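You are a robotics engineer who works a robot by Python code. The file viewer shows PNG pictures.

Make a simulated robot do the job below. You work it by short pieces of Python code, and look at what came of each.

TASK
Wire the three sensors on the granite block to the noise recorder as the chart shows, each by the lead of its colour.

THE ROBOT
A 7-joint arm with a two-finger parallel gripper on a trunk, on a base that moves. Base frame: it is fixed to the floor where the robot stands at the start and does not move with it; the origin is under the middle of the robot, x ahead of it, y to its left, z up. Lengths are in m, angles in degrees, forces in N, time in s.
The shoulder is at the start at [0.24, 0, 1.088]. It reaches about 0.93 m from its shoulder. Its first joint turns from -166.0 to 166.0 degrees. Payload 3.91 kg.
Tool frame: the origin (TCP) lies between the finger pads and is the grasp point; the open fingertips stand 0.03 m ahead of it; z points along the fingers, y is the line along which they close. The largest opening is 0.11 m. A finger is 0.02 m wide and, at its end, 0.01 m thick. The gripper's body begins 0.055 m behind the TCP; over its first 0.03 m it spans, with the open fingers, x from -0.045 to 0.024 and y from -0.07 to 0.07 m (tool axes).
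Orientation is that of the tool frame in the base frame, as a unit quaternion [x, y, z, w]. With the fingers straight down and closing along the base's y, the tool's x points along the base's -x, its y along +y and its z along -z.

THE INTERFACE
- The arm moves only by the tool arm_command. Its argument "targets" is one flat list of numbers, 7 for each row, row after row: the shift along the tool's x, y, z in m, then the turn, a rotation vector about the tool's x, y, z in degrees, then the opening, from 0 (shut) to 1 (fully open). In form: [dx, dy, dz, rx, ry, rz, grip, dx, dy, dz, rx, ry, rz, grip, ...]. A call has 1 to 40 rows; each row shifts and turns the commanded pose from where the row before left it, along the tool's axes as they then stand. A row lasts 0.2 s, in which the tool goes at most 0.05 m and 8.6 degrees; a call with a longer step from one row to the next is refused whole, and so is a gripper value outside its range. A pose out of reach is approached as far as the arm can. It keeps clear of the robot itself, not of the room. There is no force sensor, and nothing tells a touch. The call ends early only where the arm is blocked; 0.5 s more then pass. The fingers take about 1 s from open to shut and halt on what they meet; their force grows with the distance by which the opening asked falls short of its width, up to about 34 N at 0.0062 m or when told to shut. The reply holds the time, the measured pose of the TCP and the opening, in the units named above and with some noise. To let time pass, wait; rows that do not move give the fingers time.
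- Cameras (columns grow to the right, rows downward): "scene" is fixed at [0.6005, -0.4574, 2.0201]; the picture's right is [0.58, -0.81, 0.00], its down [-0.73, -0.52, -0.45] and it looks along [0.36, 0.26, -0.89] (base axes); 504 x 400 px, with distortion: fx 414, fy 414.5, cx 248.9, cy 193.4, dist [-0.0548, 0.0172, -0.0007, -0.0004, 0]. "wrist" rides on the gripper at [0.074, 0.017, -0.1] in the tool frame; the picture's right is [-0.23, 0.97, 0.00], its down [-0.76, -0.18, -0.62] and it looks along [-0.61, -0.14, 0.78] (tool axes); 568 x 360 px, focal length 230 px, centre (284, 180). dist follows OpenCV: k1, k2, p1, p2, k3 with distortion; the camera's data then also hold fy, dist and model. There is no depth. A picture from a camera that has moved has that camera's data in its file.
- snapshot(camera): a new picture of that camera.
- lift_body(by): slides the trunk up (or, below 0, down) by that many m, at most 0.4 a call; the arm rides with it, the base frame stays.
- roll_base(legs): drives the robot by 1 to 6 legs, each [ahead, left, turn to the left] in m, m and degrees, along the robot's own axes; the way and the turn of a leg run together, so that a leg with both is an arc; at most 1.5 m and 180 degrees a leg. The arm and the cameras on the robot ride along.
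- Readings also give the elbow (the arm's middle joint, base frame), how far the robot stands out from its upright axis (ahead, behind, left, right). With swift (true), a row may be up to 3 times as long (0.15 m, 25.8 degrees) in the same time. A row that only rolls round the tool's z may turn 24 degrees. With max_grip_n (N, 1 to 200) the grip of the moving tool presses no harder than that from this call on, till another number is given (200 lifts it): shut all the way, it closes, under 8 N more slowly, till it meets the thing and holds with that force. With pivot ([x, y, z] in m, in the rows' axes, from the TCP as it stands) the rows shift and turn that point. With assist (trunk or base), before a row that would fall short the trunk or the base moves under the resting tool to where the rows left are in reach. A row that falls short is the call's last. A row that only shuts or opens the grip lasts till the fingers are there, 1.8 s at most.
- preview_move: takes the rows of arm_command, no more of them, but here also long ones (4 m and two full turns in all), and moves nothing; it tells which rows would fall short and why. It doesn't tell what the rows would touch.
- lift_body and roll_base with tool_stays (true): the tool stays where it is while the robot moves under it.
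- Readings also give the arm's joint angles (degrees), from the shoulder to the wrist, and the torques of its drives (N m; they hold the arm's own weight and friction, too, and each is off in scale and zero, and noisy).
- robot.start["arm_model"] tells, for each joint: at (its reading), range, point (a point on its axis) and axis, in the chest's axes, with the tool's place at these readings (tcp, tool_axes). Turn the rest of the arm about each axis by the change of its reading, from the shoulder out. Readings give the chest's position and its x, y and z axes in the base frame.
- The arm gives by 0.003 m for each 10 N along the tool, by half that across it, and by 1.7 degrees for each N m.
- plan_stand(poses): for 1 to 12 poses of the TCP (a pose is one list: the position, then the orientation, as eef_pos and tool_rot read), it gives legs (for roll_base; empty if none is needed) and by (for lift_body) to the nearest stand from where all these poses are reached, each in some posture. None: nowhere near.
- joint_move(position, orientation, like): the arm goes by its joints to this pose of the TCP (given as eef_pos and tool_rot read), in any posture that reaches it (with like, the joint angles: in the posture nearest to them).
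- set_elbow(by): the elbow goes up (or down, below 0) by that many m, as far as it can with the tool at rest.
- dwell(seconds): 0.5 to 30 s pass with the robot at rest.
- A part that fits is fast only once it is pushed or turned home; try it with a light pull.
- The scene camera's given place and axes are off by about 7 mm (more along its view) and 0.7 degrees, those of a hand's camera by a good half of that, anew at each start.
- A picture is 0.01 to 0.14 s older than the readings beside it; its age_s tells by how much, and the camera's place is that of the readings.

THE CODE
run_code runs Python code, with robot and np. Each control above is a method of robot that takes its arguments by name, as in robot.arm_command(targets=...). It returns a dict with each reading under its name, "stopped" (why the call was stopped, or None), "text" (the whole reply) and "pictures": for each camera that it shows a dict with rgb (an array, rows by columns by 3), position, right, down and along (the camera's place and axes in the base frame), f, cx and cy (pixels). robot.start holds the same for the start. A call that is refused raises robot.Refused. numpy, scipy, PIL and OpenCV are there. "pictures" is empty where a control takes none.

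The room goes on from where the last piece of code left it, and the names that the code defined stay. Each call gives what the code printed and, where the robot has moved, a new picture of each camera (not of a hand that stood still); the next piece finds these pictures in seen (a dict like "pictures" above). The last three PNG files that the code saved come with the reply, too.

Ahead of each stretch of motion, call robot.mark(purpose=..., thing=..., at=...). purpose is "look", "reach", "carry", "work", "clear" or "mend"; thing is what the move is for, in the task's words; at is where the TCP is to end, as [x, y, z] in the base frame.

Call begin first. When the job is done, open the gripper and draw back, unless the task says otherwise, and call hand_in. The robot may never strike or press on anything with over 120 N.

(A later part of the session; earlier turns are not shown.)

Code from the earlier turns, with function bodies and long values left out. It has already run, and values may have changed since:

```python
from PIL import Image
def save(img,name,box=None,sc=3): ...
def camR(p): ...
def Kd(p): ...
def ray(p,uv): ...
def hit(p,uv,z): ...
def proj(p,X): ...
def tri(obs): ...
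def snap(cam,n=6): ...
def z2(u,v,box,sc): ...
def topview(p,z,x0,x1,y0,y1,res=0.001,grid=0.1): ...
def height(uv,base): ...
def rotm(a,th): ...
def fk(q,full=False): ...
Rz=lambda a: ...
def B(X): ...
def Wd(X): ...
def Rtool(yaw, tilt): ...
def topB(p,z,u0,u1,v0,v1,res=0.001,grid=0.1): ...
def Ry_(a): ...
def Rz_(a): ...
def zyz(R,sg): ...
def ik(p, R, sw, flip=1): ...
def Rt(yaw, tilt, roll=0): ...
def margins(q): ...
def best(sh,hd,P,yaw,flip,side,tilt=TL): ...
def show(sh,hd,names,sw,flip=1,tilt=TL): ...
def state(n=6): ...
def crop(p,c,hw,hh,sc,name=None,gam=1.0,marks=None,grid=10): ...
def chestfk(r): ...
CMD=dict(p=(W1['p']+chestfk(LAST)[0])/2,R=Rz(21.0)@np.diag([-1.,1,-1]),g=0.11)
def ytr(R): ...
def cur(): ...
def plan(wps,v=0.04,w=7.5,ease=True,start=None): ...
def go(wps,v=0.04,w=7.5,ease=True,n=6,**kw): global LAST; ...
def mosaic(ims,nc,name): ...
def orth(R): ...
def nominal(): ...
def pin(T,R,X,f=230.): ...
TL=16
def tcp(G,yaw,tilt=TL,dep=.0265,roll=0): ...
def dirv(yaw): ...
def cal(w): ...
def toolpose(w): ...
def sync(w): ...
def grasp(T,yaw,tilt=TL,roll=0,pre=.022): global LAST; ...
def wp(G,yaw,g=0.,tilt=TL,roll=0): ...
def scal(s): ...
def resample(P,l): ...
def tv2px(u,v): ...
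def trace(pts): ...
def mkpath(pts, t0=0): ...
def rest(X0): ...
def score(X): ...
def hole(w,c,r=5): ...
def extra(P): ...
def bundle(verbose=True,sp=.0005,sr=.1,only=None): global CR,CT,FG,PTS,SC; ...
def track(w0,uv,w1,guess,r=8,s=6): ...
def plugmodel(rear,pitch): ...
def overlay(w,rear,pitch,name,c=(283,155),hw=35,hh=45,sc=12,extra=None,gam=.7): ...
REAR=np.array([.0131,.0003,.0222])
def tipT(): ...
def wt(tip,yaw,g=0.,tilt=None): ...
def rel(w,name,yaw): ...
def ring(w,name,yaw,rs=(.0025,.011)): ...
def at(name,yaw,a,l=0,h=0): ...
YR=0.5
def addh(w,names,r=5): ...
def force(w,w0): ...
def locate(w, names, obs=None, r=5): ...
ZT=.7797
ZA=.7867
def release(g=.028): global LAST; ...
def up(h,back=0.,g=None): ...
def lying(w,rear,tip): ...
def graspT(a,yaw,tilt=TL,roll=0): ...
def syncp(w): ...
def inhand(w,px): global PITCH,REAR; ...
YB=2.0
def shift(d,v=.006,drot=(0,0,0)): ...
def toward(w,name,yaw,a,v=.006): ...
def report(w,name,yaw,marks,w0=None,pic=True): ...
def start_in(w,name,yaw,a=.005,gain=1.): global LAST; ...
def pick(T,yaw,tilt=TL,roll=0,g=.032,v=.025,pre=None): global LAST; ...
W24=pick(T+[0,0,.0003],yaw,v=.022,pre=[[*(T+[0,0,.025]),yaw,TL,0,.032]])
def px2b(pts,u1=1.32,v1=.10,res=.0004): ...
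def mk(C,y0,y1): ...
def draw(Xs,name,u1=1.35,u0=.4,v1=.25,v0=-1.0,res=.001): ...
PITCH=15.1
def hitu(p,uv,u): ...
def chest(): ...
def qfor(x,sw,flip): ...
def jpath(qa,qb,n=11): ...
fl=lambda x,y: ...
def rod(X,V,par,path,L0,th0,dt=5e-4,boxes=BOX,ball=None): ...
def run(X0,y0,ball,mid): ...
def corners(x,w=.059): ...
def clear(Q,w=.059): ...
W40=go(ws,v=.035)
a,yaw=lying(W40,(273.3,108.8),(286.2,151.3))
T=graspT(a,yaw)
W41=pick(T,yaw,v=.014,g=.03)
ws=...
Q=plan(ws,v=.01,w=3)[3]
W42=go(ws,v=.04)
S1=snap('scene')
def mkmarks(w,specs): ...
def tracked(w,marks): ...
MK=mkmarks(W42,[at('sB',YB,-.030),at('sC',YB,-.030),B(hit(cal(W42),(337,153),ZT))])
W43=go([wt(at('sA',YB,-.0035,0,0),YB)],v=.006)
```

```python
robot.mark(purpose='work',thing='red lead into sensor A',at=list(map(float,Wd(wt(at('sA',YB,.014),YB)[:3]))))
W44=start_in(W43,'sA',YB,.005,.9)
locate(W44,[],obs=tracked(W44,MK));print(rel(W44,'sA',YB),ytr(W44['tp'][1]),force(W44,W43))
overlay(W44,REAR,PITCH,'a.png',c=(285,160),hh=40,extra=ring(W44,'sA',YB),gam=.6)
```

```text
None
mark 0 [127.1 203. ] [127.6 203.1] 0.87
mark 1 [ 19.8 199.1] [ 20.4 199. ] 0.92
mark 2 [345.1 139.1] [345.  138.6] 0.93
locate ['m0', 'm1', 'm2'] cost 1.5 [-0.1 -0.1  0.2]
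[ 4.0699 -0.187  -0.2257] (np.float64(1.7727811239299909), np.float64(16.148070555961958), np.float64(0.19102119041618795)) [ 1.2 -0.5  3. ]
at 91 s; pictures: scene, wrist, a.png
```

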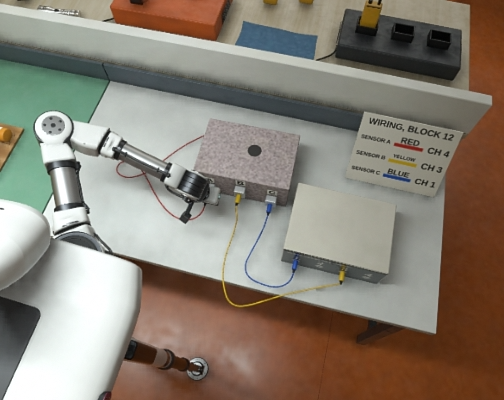

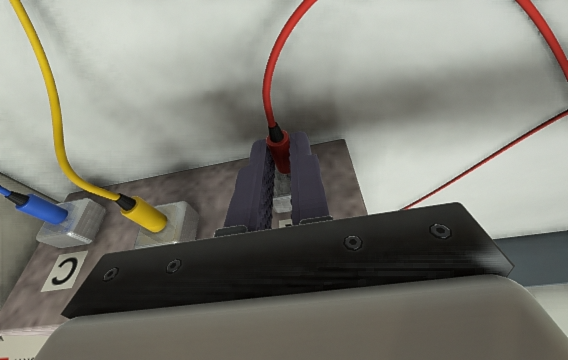

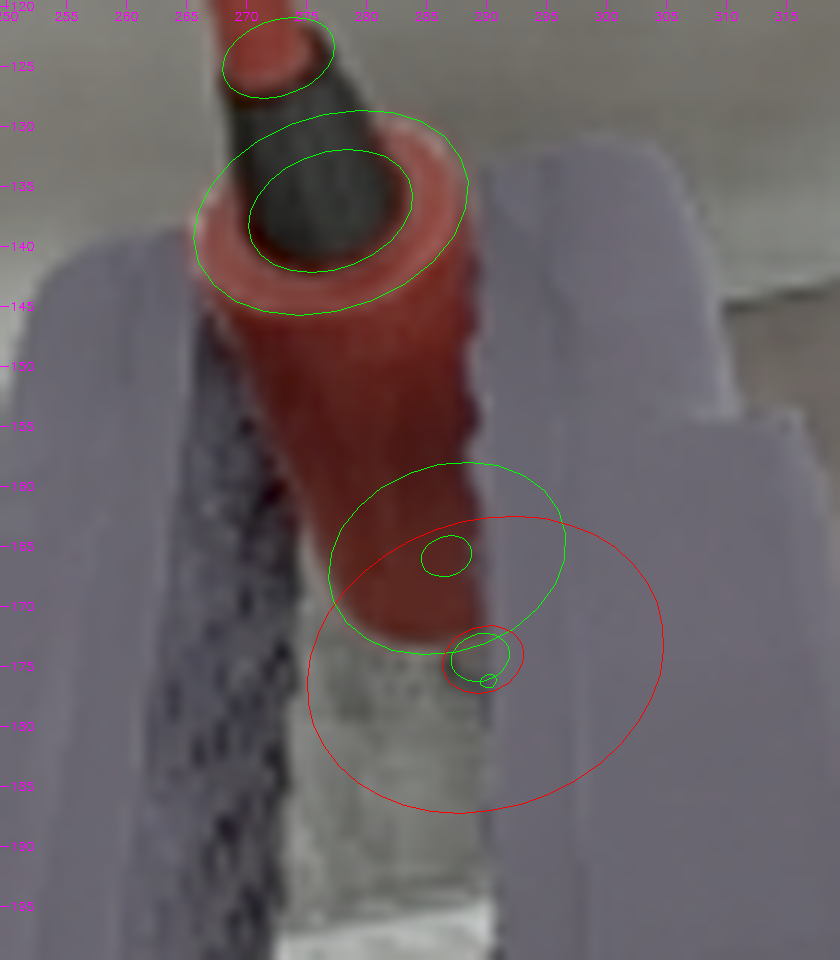

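```python
MK=mkmarks(W44,[at('sB',YB,-.030),at('sC',YB,-.010),B(MK[2][2])])
W45=shift(dirv(YB)*.0167+dirv(YB+90)*.0002,v=.004)
locate(W45,[],obs=tracked(W45,MK));print(rel(W45,'sA',YB),ytr(W45['tp'][1]),force(W45,W43))
overlay(W45,REAR,PITCH,'a.png',c=(285,160),hh=40,extra=ring(W45,'sA',YB),gam=.6)
```

```text
rows 6 stopped None | at [ 0.895  -0.3793  0.8549] [ 2.5 15.4  0. ] err mm [-6.8 -1.6 -0.6] g 0.0123 
  q [ -39.1  103.7  102.9  134.   -75.2  -73.4 -100.5] elbow [ 0.8307 -0.0388  1.1674] tau [-1.43 16.13 -9.81 -7.22  3.27 -0.16  0.12]
mark 0 [113.4 192.2] [113.8 192.4] 0.93
mark 1 [ 32.6 202.9] [ 31.  202.1] 0.98
mark 2 [345.2 132. ] [345.2 130.7] 0.94
locate ['m0', 'm1', 'm2'] cost 15.5 [ 0.5 -0.4  0.1]
[14.8573 -0.4907 -0.1729] (np.float64(2.4892376731324304), np.float64(15.703103509931365), np.float64(0.0675545485983235)) [13.4 -1.9  4.1]
at 93 s; pictures: scene, wrist, a.png
```

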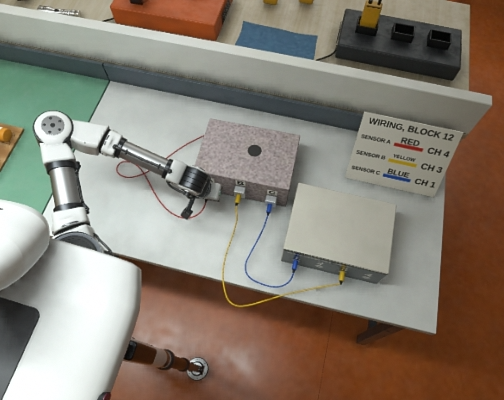

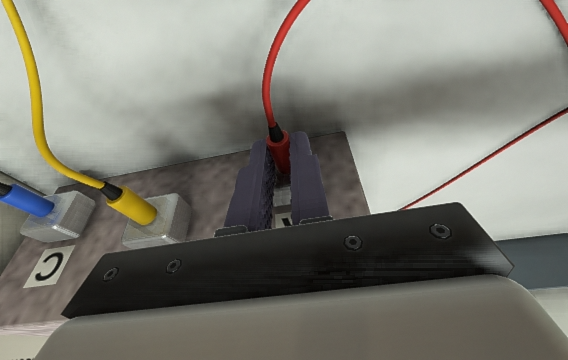

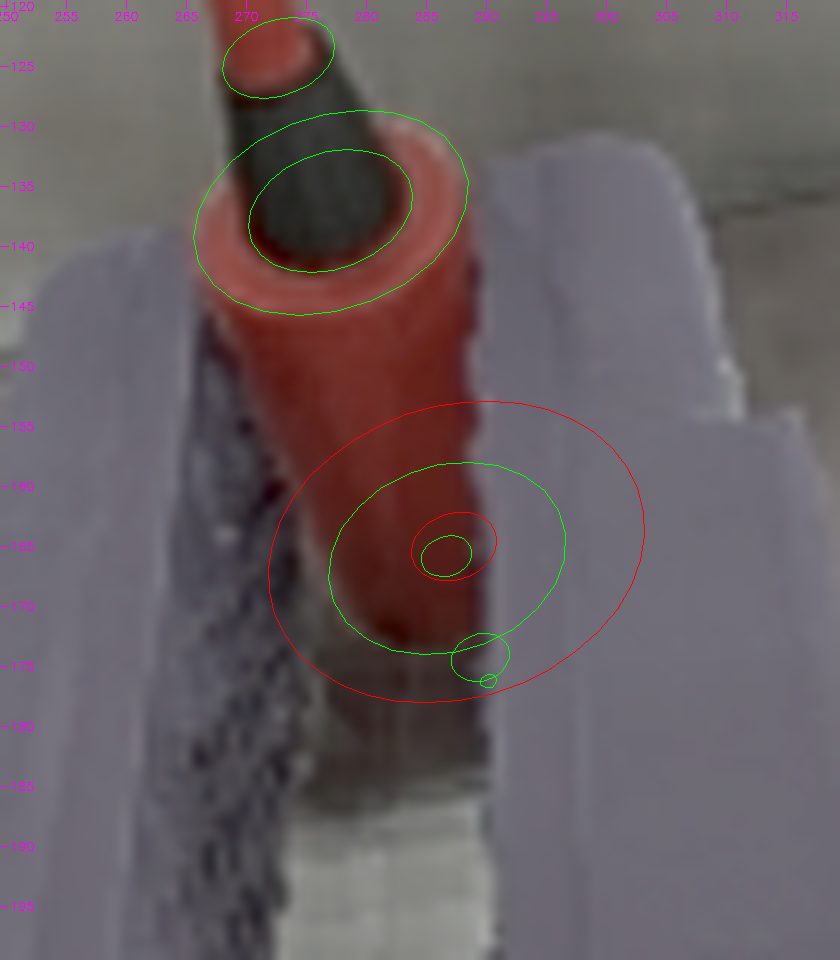

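```python
W46=shift(-dirv(YB)*.0072,v=.004)
MK2=mkmarks(W45,[at('sB',YB,-.030),at('sC',YB,-.010),B(MK[2][2])])
locate(W46,[],obs=tracked(W46,MK2));e=rel(W46,'sA',YB);print(e,force(W46,W43))
assert e[0]>14
TN=9.;REARN=np.array([.0133,0,.0234]);OFF=.027
def TNfor(a,yaw,off=OFF): return a+off*dirv(yaw+90)-B(Rt(yaw,TN)@REARN)
T=TNfor(np.array([1.1945,-.3445,ZA]),-61.6);print(T,clear([[*T,-61.6,TN,0,.076]]),clear([[*T,-61.6,TN,0,.076]],.07))
sync(W46)
ws=[up(.04,.002,g=.028),wp([.93,-.335,.935],-8,.04,tilt=12),wp([1.12,-.31,.94],-42,.07,tilt=10),[*(T+[-.003,.004,.085]),-60,TN,0,.076],[*(T+[0,0,.032]),-61.6,TN,0,.076]]
print(clear(plan(ws,v=.01,w=3)[3]))
robot.mark(purpose='clear',thing='red lead',at=list(map(float,Wd(up(.04)[:3]))))
release()
robot.mark(purpose='reach',thing='red lead',at=list(map(float,Wd(T))))
W47=go(ws,v=.04)
crop(W47,(255,115),90,70,6,'a.png',gam=.9)
S1=snap('scene');save(S1['rgb'],'b.png',(100,50,300,250),5)
```

```text
rows 3 stopped None | at [ 0.8946 -0.3793  0.8545] [ 2.3 16.2 -0.2] err mm [ 0.  -1.3 -1. ] g 0.0123 
  q [ -39.2  103.7  102.9  134.7  -74.1  -73.6 -101.6] elbow [ 0.8261 -0.0385  1.1659] tau [ 0.55 12.72 -6.75 -0.33  0.13 -0.27  0.09]
mark 0 [111.9 192.9] [113.3 192.1] 0.98
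mark 1 [ 31.1 202.5] [ 33.3 202.7] 0.99
mark 2 [345.1 131.1] [345.1 130.2] 0.98
locate ['m0', 'm1', 'm2'] cost 4.8 [-0.2 -0.2  0.9]
[14.8806 -0.0554  0.0806] [-2.4 -0.5  2. ]
[ 1.2228 -0.34    0.8119] {'block': np.float64(11.1), 'rec': np.float64(322.9), 'upst': np.float64(11.8), 'part': np.float64(44.8)} {'block': np.float64(1.5), 'rec': np.float64(312.8), 'upst': np.float64(11.8), 'part': np.float64(35.1)}
{'block': np.float64(2.8), 'rec': np.float64(212.0), 'upst': np.float64(22.3), 'part': np.float64(44.8)}
opened 0.0277
rows 14 stopped None | at [ 1.2224 -0.3373  0.8436] [-61.5   9.    0.1] err mm [-0.3  2.7 -0.3] g 0.076 
  q [-18.8  86.6  92.1  50.1 -93.2 -78.3  30.4] elbow [ 0.8857 -0.1507  1.0706] tau [ 0.03 23.16 -6.3  -0.15 -0.16  0.01  0.06]
a.png origin 165 45 scale 6
at 98 s; pictures: scene, wrist, a.png, b.png
```

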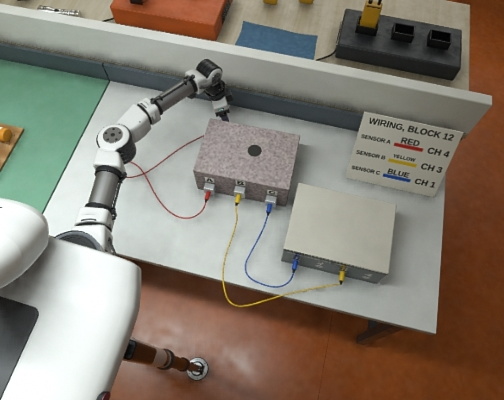

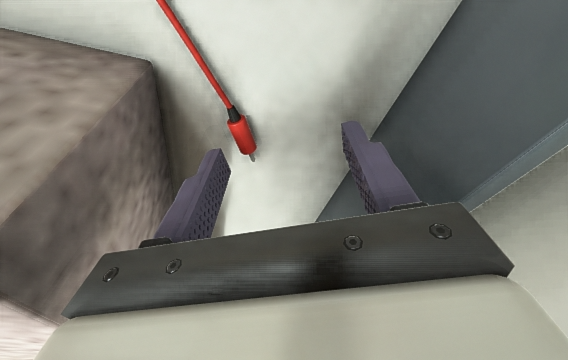

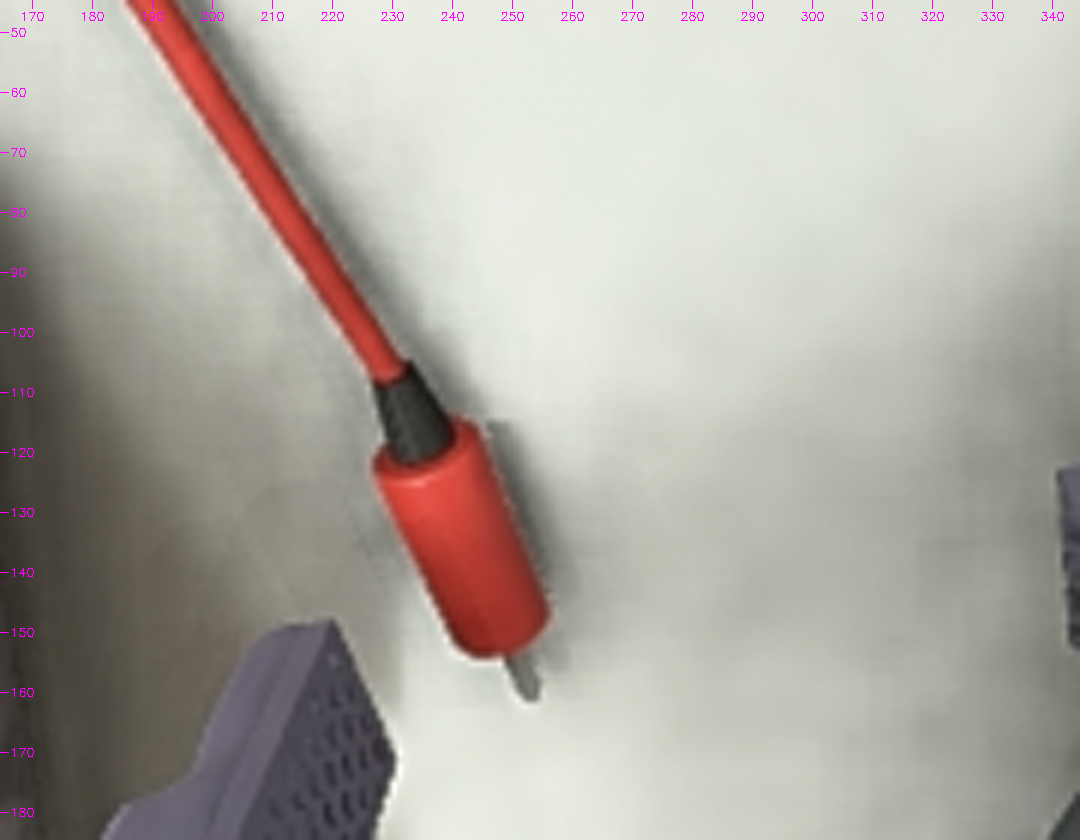

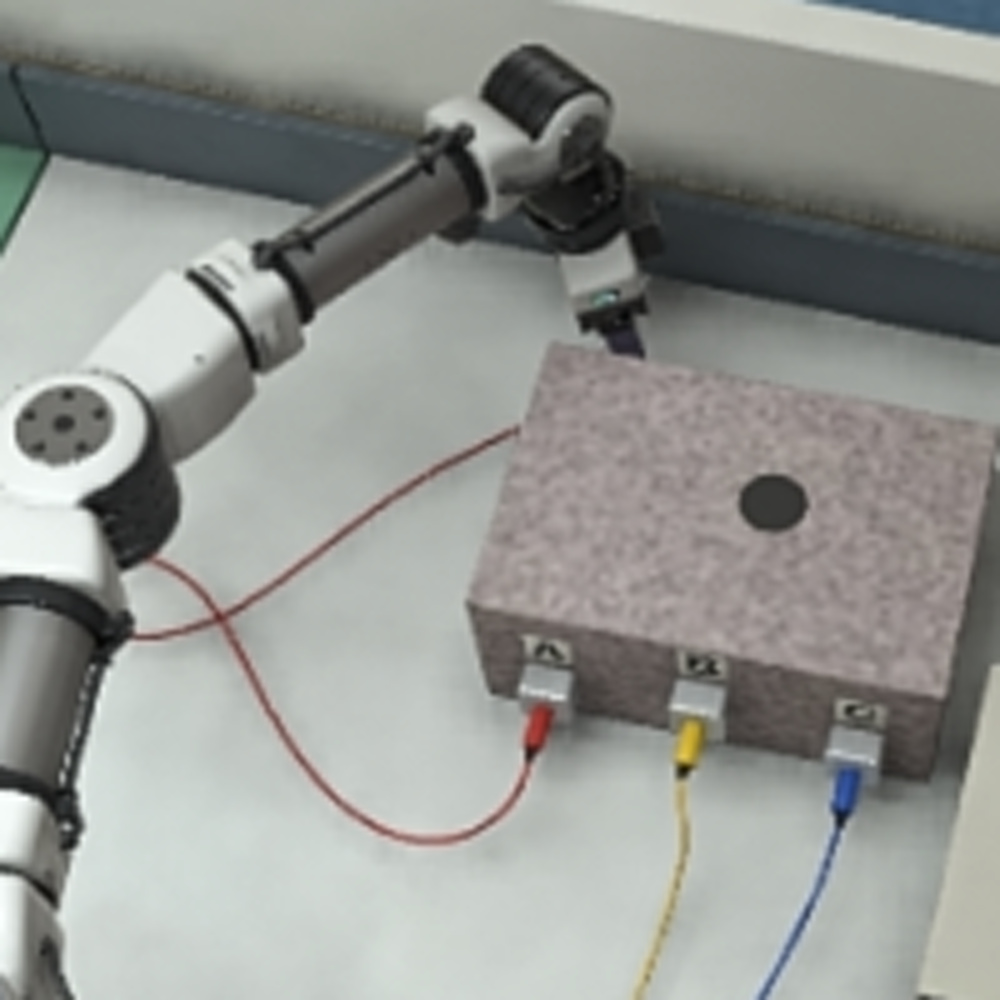

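```python
a,yaw=lying(W47,(235.6,118.7),(253.6,161.4));T=TNfor(a,yaw,.026);print(T,clear([[*T,yaw,TN,0,.076]]))
syncp(W47)
rows,p,R,Q=plan([[*T,yaw,TN,0,.076]],v=.014)
rows=np.vstack([rows]+[[0,0,0,0,0,0,g/.11] for g in(.062,.048,.034,.02,0)])
LAST=robot.arm_command(targets=[float(x) for x in rows.ravel()]);CMD.update(p=p,R=R,g=0.)
W48=state();print(LAST['stopped'],W48['g'],B(toolpose(W48)[0]),ytr(toolpose(W48)[1]),W48['tau'],force(W48,W47))
overlay(W48,REARN,TN,'a.png',c=(283,150),hh=45)
```

```text
rear [ 1.1927 -0.3451  0.7867] len 0.0419 yaw -62.0
[ 1.2201 -0.3412  0.8119] {'block': np.float64(8.6), 'rec': np.float64(320.2), 'upst': np.float64(14.4), 'part': np.float64(47.4)}
None 0.0125 [ 1.2189 -0.3434  0.812 ] (np.float64(-61.90481126984604), np.float64(9.016376084097578), np.float64(0.20178032097921514)) [ 0.42 22.91 -6.43 -0.48 -0.16 -0.13  0.13] [ 0.5 -0.4 -0.5]
at 101 s; pictures: scene, wrist, a.png
```

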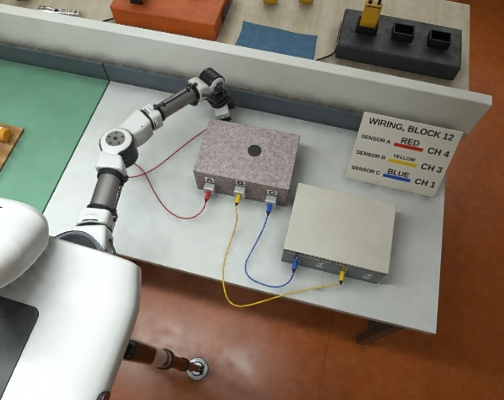

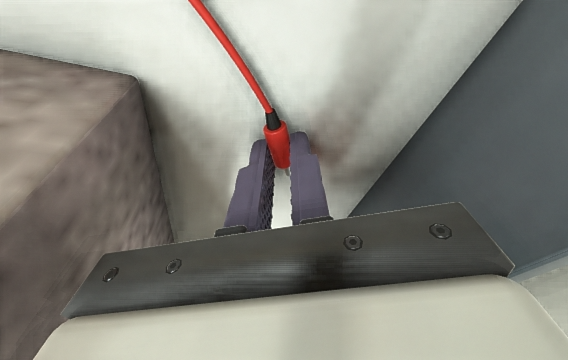

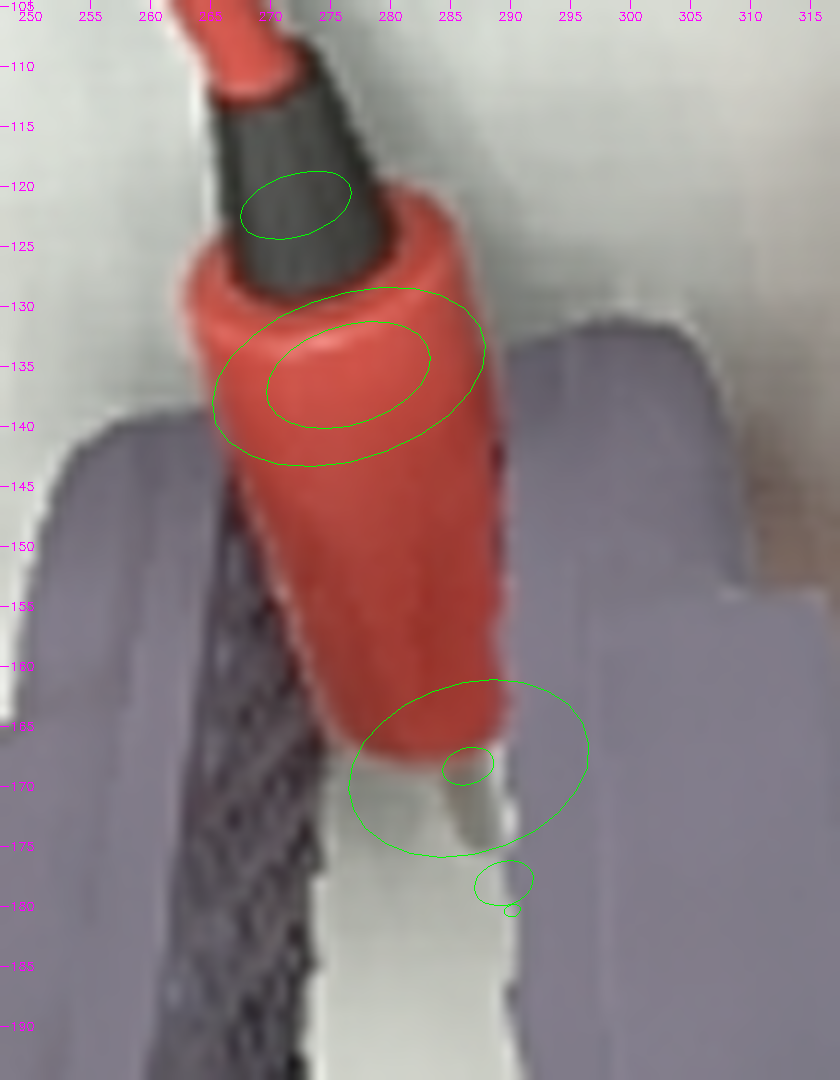

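```python
inhand(W48,(274.4,125.8));a,yaw=lying(W48,(274.4,125.8),(287.6,175.4))
p,Q=toolpose(W48);back=REAR[0]-.0128;T=B(p)-back*dirv(-62)+.003*dirv(28);T[2]=.8119;print(back,T,clear([[*T,-62,TN,0,.022]]))
syncp(W48)
robot.mark(purpose='mend',thing='red lead, grip on the plug',at=list(map(float,Wd(T))))
rows,p,R,Q=plan([[*T,-62,TN,0,.024]],v=.005,ease=False);rows[:,6]=.024/.11
rows=np.vstack([[0,0,0,0,0,0,.024/.11],rows,[0,0,0,0,0,0,0]])
LAST=robot.arm_command(targets=[float(x) for x in rows.ravel()]);CMD.update(p=p,R=R,g=0.)
W49=state();print(LAST['stopped'],W49['g'],B(toolpose(W49)[0]),ytr(toolpose(W49)[1]),force(W49,W47))
overlay(W49,REARN,TN,'a.png',c=(283,150),hh=45)
```

```text
REAR [0.0201 0.0005 0.0225] PITCH 9.016376084097578
rear [ 1.2117 -0.3287  0.7867] len 0.0415 yaw -63.5
0.007320359669515131 [ 1.2181 -0.3356  0.8119] {'block': np.float64(6.5), 'rec': np.float64(323.5), 'upst': np.float64(16.4), 'part': np.float64(49.4)}
None 0.0125 [ 1.2176 -0.336   0.8117] (np.float64(-61.8980512285687), np.float64(9.027495061299051), np.float64(0.16856804351273744)) [-0.3  0.3 -0.4]
at 103 s; pictures: scene, wrist, a.png
```

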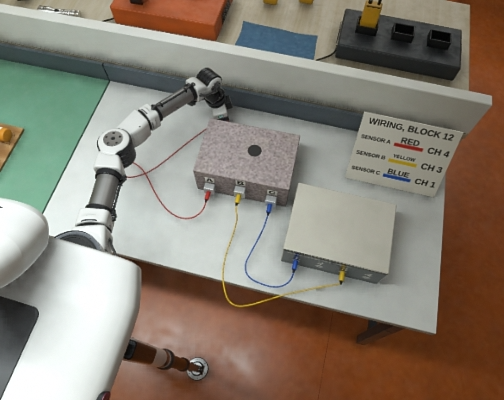

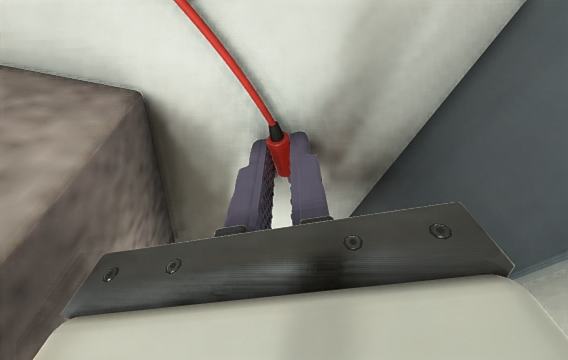

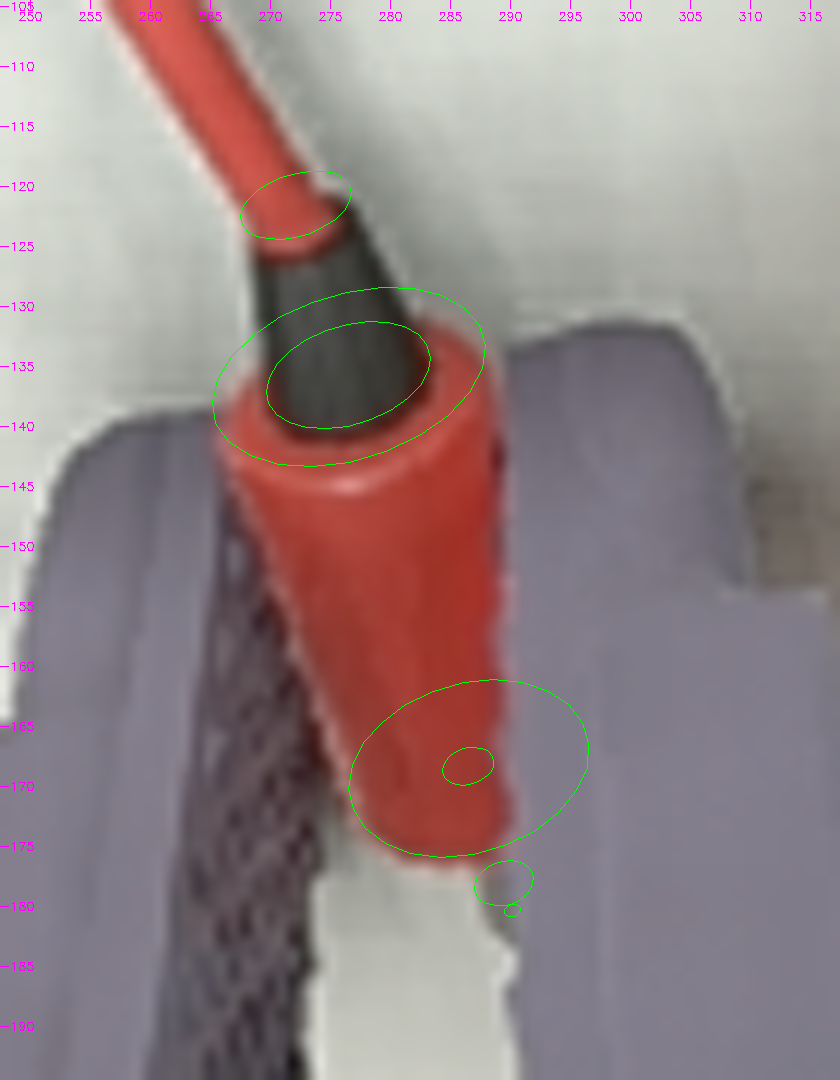

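```python
inhand(W49,(277.2,137.9));print(pin(CT,CR,tipT()))
syncp(W49)
ws=[wp([1.221,-.332,.845],-62,tilt=9),wp([1.165,-.24,.895],-52,tilt=9),wp([1.0,-.21,.90],-32,tilt=6),wp([.86,-.29,.905],-15,tilt=0),wp([.77,-.49,.905],-5,tilt=2),wp([.712,-.68,.895],0,tilt=7)]
Q=plan(ws,v=.01,w=3)[3];print(clear(Q),min(margins(qfor(x,72,-1)) for x in Q),max(qfor(x,72,-1)[3] for x in Q))
assert min(clear(Q).values())>4
robot.mark(purpose='carry',thing='red lead',at=list(map(float,Wd(wt(at('ch4',YR,.014),YR)[:3]))))
W50=go(ws,v=.04)
S1=snap('scene');Image.fromarray(topB(scal(S1),ZT+.003,0.45,1.15,-1.0,0.05,0.0008,.05)).save('b.png')
```

```text
REAR [0.0117 0.     0.0235] PITCH 9.027495061299051
[291.1167 183.2753]
{'block': np.float64(6.7), 'rec': np.float64(34.6), 'upst': np.float64(18.2), 'part': np.float64(48.5)} 7.50277210448462 139.49722789551538
rows 25 stopped None | at [ 0.7081 -0.6783  0.9179] [-0.2  6.9 -0. ] err mm [-0.7  1.7 -3.4] g 0.0125 
  q [  16.8  106.5   97.3  109.5  -97.6  -81.8 -124.9] elbow [ 0.8529 -0.3659  1.1892] tau [-0.34 16.08 -8.47 -2.19  0.07 -0.21  0.08]
at 110 s; pictures: scene, wrist, b.png
```

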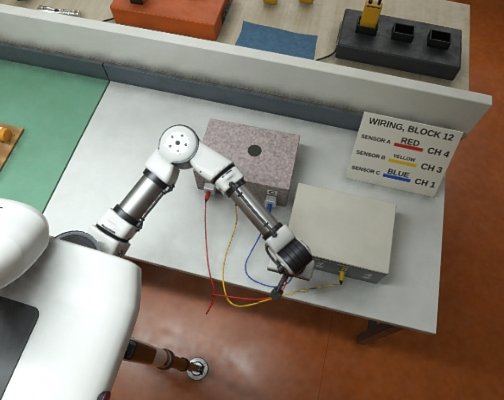

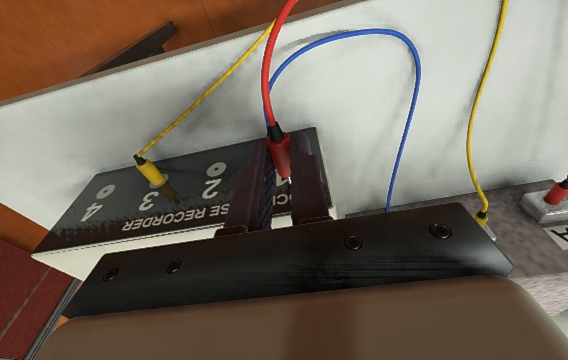

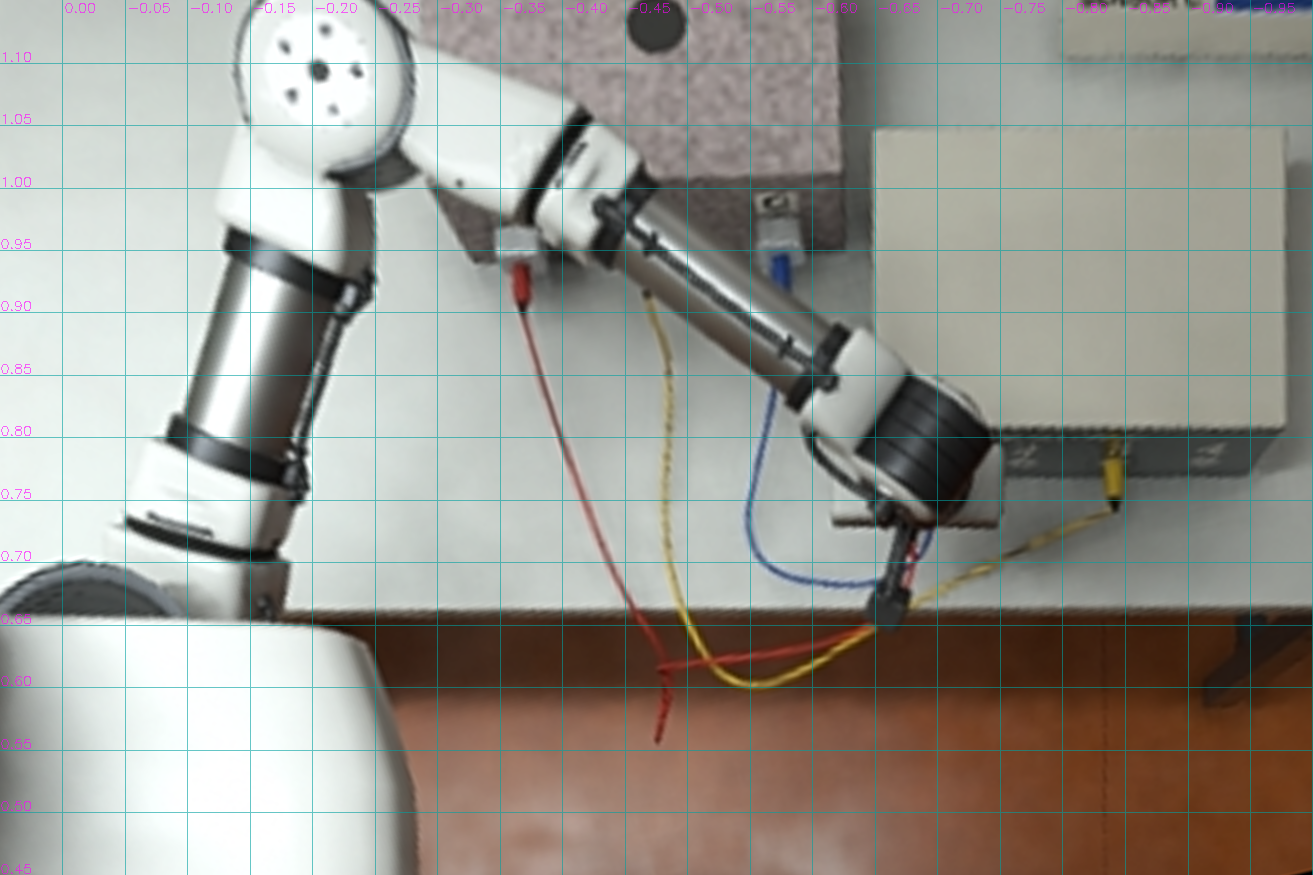

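```python
sync(W50)
ws=[wp([.712,-.80,.885],0,tilt=8),wt(at('ch4',YR,-.022,.026,.03),YR),wt(at('ch4',YR,-.015,.006,.001),YR)]
Q=plan(ws,v=.01,w=3)[3];print(clear(Q),min(margins(qfor(x,72,-1)) for x in Q))
W51=go(ws,v=.035)
locate(W51,['ch2','ch4'],r=4);print(rel(W51,'ch4',YR))
overlay(W51,REAR,PITCH,'a.png',c=(280,175),extra=ring(W51,'ch4',YR))
S1=snap('scene');Image.fromarray(topB(scal(S1),ZT+.003,0.45,1.15,-1.05,-.2,0.0008,.05)).save('b.png')
```

```text
{'block': np.float64(207.2), 'rec': np.float64(18.2), 'upst': np.float64(544.3), 'part': np.float64(578.8)} 17.331160239509686
rows 8 stopped None | at [ 0.7223 -0.8992  0.8542] [0.9 9.2 0. ] err mm [ 2.4 -1.5  3.1] g 0.0125 
  q [  53.6   92.6  104.3   47.3  -92.6  -83.1 -102. ] elbow [ 0.7146 -0.5428  1.1064] tau [-0.39 24.19 -5.33 -2.25  0.04 -0.18  0.05]
locate ['ch2', 'ch4'] cost 3.1 [-1.1 -0.6  0.1]
[-14.5601   3.7378   5.229 ]
at 113 s; pictures: scene, wrist, a.png, b.png
```

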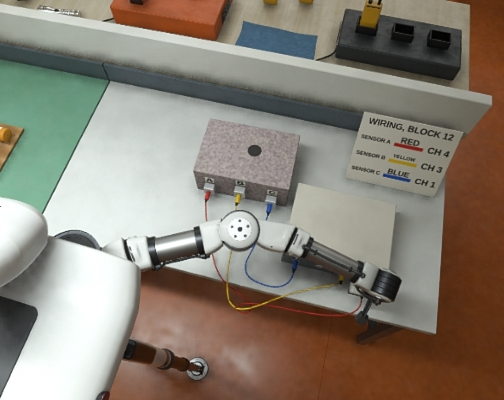

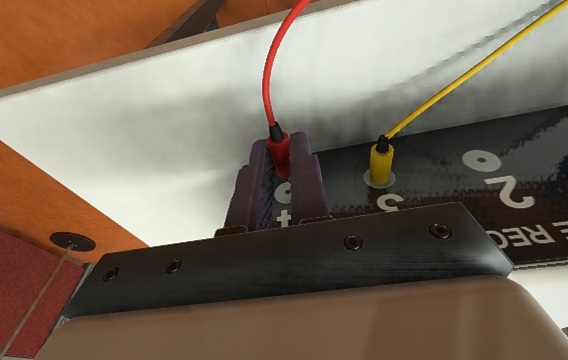

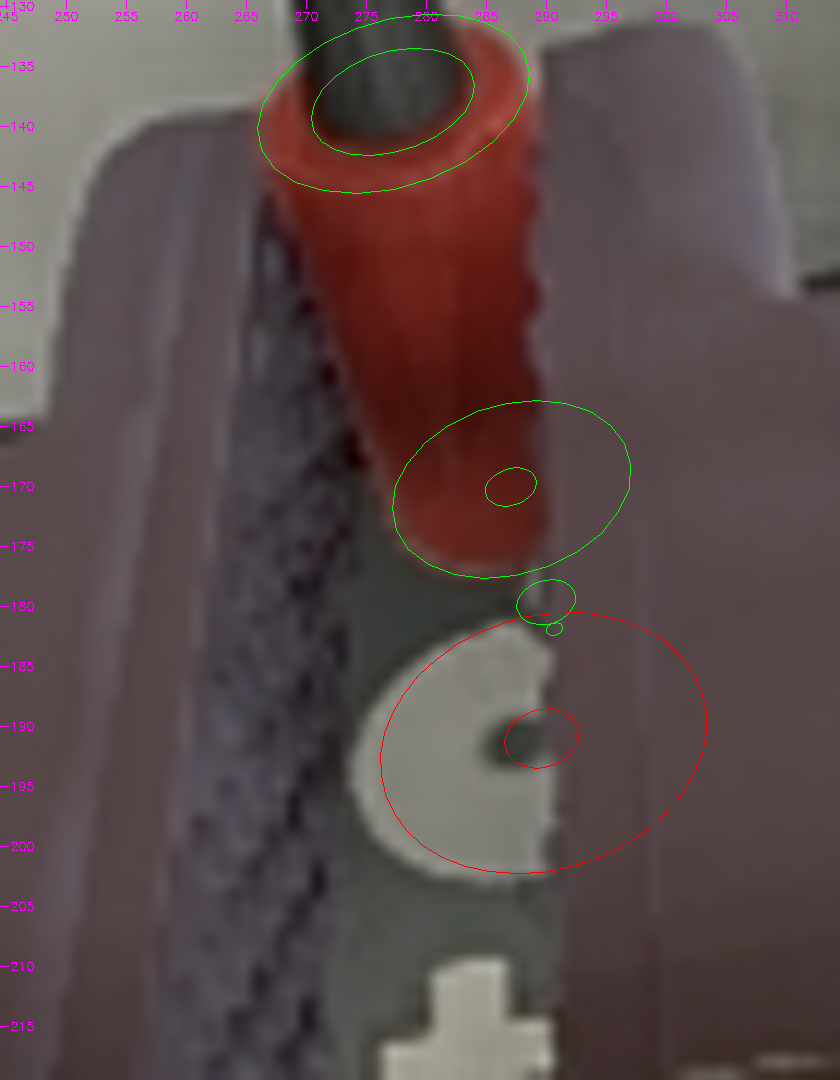

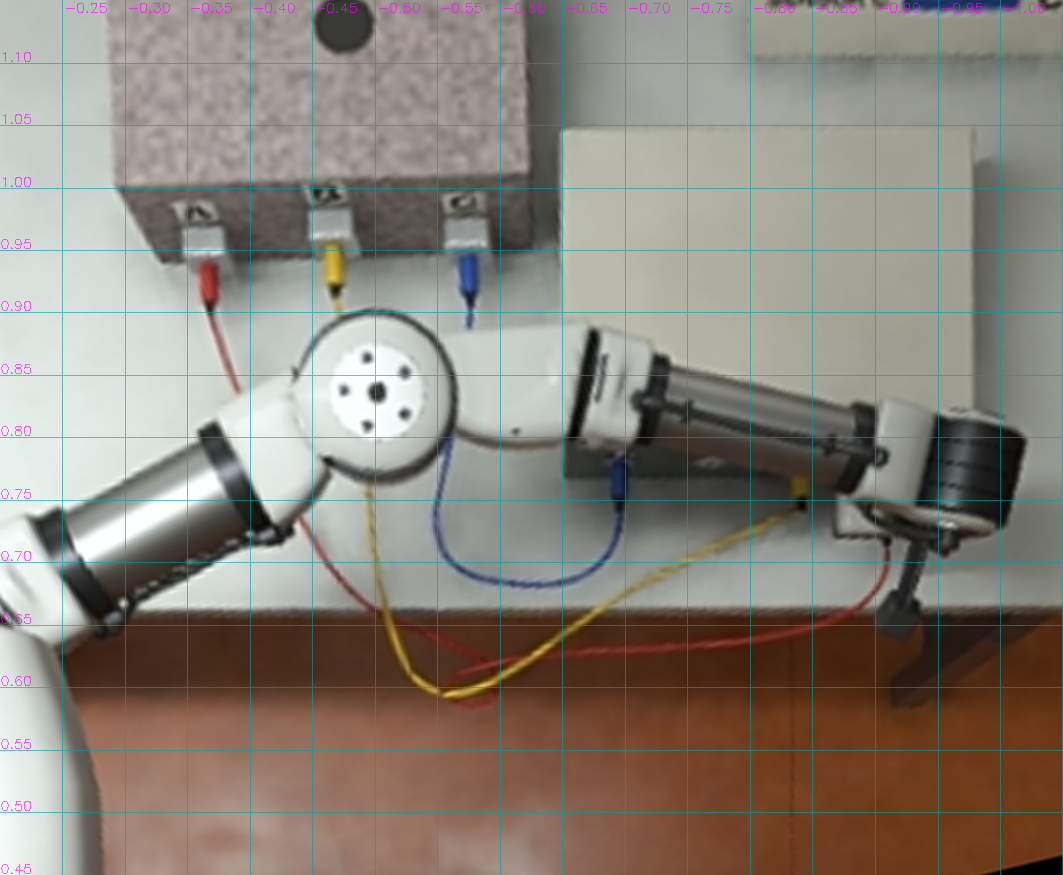

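```python
locate(W51,['ch2'],obs=[('ch4',(287.3,191.5))]);print(rel(W51,'ch4',YR),ytr(W51['tp'][1]))
MK=mkmarks(W51,[at('ch3',YR,-.030)])
sync(W51)
W52=go([wt(at('ch4',YR,-.0035,0,0),YR)],v=.006)
locate(W52,['ch2'],obs=tracked(W52,MK));print(rel(W52,'ch4',YR),ytr(W52['tp'][1]))
overlay(W52,REAR,PITCH,'a.png',c=(285,168),hh=40,extra=ring(W52,'ch4',YR),gam=.6)
```

```text
locate ['ch4', 'ch2'] cost 5.4 [-0.4  1.3 -1.1]
[-13.119    5.1912   4.0522] (np.float64(0.8690986777519466), np.float64(9.179842671445085), np.float64(-0.021764994275274535))
rows 3 stopped None | at [ 0.7314 -0.9034  0.849 ] [ 0.2  9.  -0.1] err mm [-0.1  0.2 -1.1] g 0.0125 
  q [ 54.3  91.6 104.1  44.1 -92.3 -82.7 -99.2] elbow [ 0.7137 -0.5408  1.0971] tau [-0.04 23.66 -5.67 -2.83  0.17 -0.14  0.22]
mark 0 [395.6 136.3] [394.2 137.3] 0.88
locate ['m0', 'ch2'] cost 2.1 [-0.5  0.7 -0.2]
[-3.7416  0.7226 -1.3302] (np.float64(0.240204165406931), np.float64(9.081422492606539), np.float64(-0.056937656303931175))
at 114 s; pictures: scene, wrist, a.png
```

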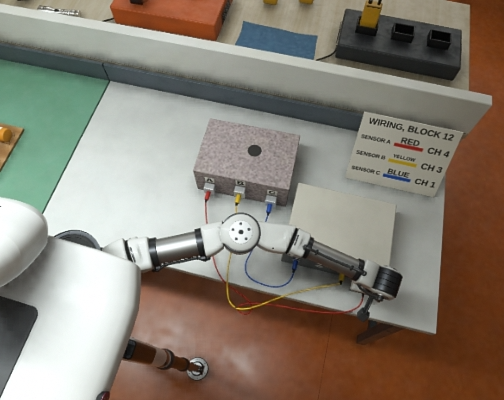

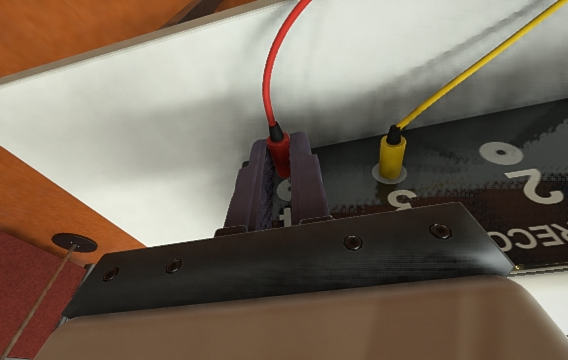

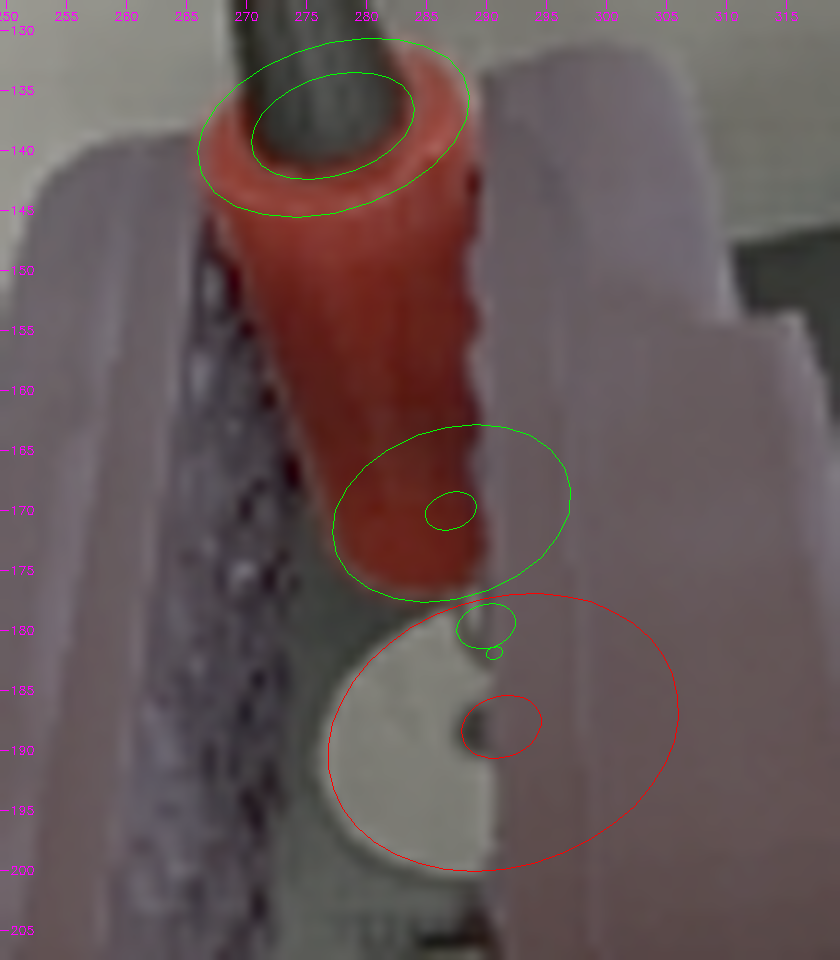

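```python
locate(W52,['ch2'],obs=[('ch4',(290.5,188.5))]);print(rel(W52,'ch4',YR))
robot.mark(purpose='work',thing='red lead into CH 4',at=list(map(float,Wd(wt(at('ch4',YR,.014),YR)[:3]))))
MK=mkmarks(W52,[at('ch3',YR,-.030)])
W53=start_in(W52,'ch4',YR,.005,.9)
locate(W53,['ch2'],obs=tracked(W53,MK));print(rel(W53,'ch4',YR),ytr(W53['tp'][1]),force(W53,W52))
overlay(W53,REAR,PITCH,'a.png',c=(285,168),hh=40,extra=ring(W53,'ch4',YR),gam=.6)
```

```text
locate ['ch4', 'ch2'] cost 3.9 [-0.2  1.2 -0.7]
[-3.284   1.1009 -1.8331]
None
mark 0 [398.2 124.9] [397.5 126.3] 0.88
locate ['m0', 'ch2'] cost 1.8 [-0.5  0.3 -0.6]
[ 2.5235 -1.0465  0.4163] (np.float64(0.2517977729167824), np.float64(8.958188618997887), np.float64(-0.014083100894012683)) [2.5 2.2 2.1]
at 115 s; pictures: scene, wrist, a.png
```

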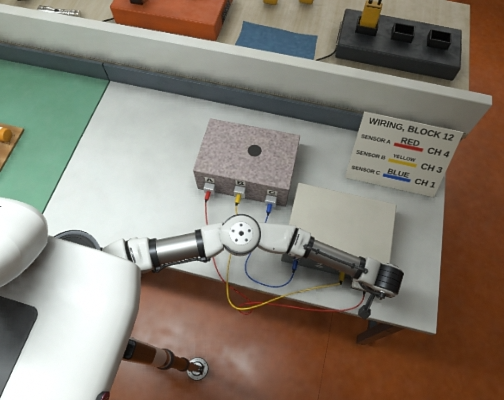

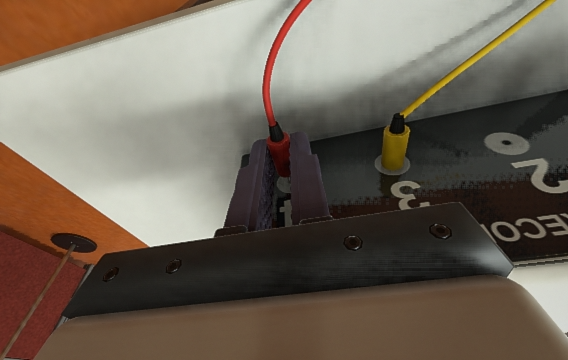

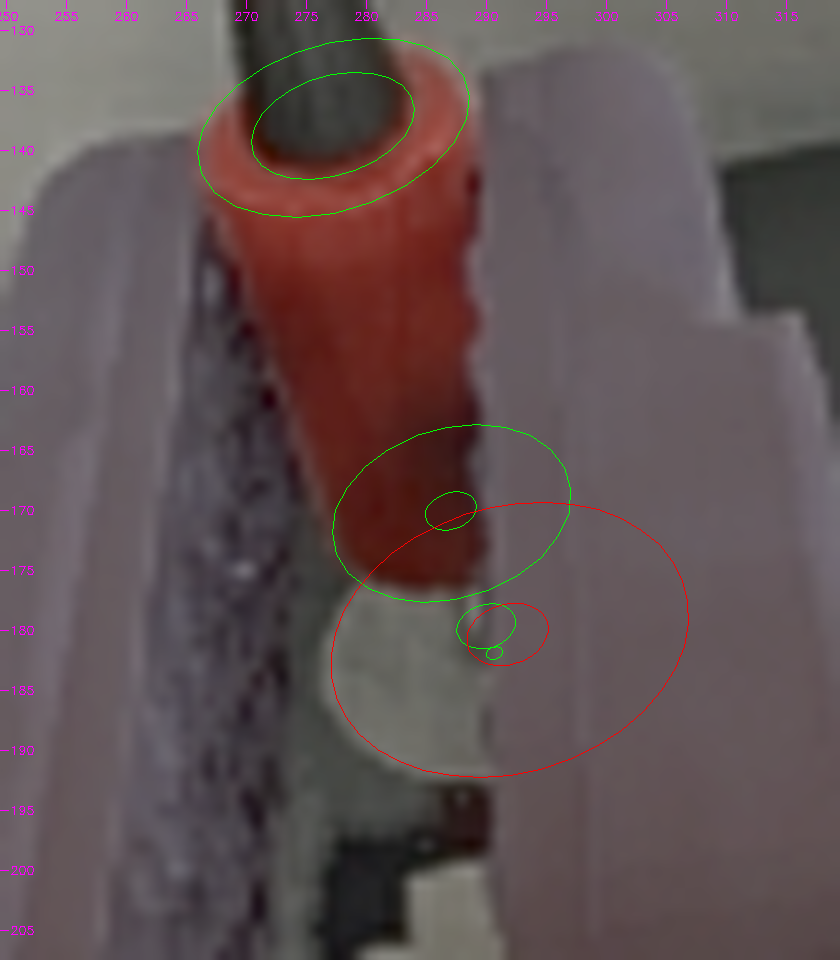

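```python
locate(W53,['ch2'],obs=[('ch4',(290.9,180.8))]);print(rel(W53,'ch4',YR))
MK=mkmarks(W53,[at('ch3',YR,-.030),at('ch3',YR,0,0,-.0)+[0,0,.005]])
W54=shift(dirv(YR)*.0176+dirv(YR+90)*.0005,v=.004)
locate(W54,['ch2'],obs=tracked(W54,MK));print(rel(W54,'ch4',YR),ytr(W54['tp'][1]),force(W54,W52))
overlay(W54,REAR,PITCH,'a.png',c=(285,160),hh=40,extra=ring(W54,'ch4',YR),gam=.5)
```

```text
locate ['ch4', 'ch2'] cost 4.0 [-0.3  0.9 -1.1]
[ 2.9948 -0.5954 -0.1387]
rows 6 stopped None | at [ 0.7498 -0.903   0.8498] [-0.   8.3  0.1] err mm [-7.6  0.8 -1.9] g 0.0125 
  q [ 54.4  90.8 103.   40.  -92.2 -83.  -95. ] elbow [ 0.714  -0.5444  1.0915] tau [-7.13 25.91 -2.76 -6.47  2.68 -0.13  0.14]
mark 0 [399.4 107.4] [398.9 107.9] 0.89
mark 1 [396.4 154.2] [395.6 154.7] 0.94
locate ['m0', 'm1', 'ch2'] cost 4.9 [-0.   0.6 -0.7]
[15.1849 -0.0185 -1.0789] (np.float64(-0.1254243621510024), np.float64(8.36891665685305), np.float64(0.0405571181995378)) [10.6 -0.2  0.5]
at 116 s; pictures: scene, wrist, a.png
```

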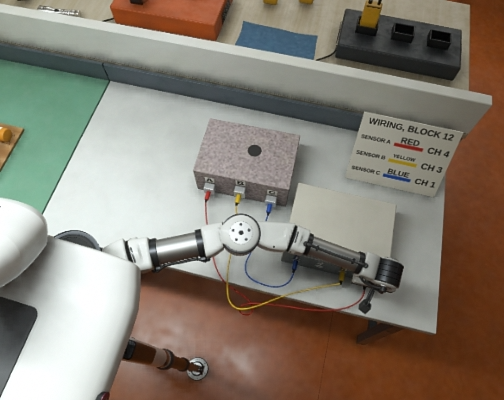

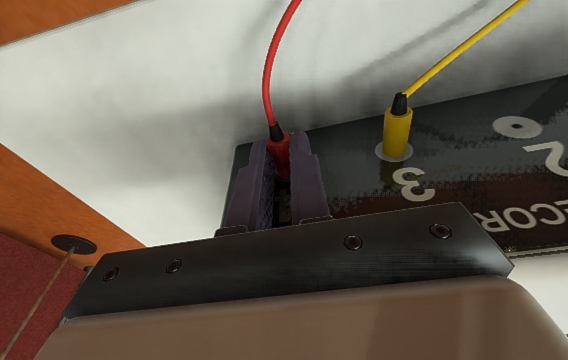

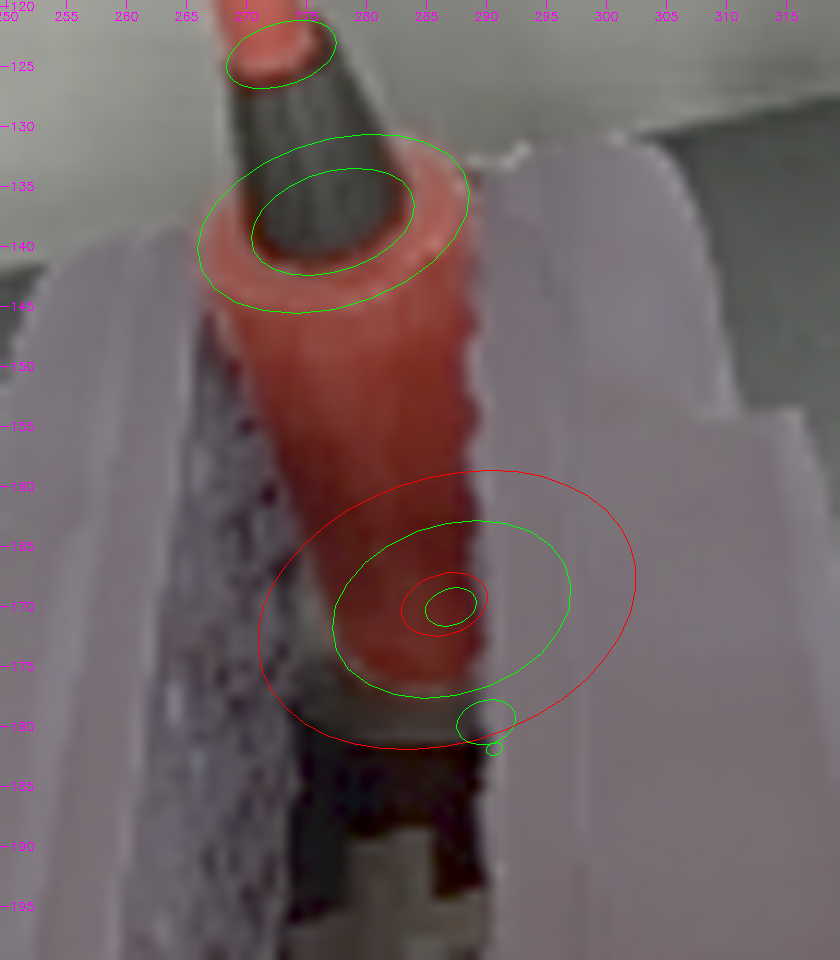

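```python
MK=mkmarks(W54,[at('ch3',YR,-.030),at('ch3',YR,0,0,.005)])
W55=shift(dirv(YR)*.002,v=.002)
locate(W55,['ch2'],obs=tracked(W55,MK));print(rel(W55,'ch4',YR),ytr(W55['tp'][1]),force(W55,W52),[m[1] for m in MK])
mosaic([overlay(w,REAR,PITCH,None,c=(285,165),hw=25,hh=35,sc=12,extra=ring(w,'ch4',YR),gam=.45) for w in(W54,W55)],2,'a.png')
```

```text
rows 2 stopped None | at [ 0.7499 -0.9032  0.8499] [-0.   8.3  0.1] err mm [-9.5  0.6 -1.8] g 0.0125 
  q [ 54.6  90.7 102.9  39.6 -92.3 -83.2 -94.7] elbow [ 0.7088 -0.5468  1.0944] tau [-10.79  26.85  -1.73  -8.13   3.43   0.05   0.27]
mark 0 [400.2 107.7] [398.9 107.5] 0.95
mark 1 [397.1 154.6] [395.7 154.5] 0.93
locate ['m0', 'm1', 'ch2'] cost 3.8 [ 0.1  0.9 -0.2]
[15.2339 -0.082  -1.1001] (np.float64(-0.12218204172779532), np.float64(8.222006194270879), np.float64(0.1375628570643066)) [15.6 -0.2  0.7] [array([398.8277, 107.6532]), array([395.9543, 154.633 ])]
at 117 s; pictures: scene, wrist, a.png
```

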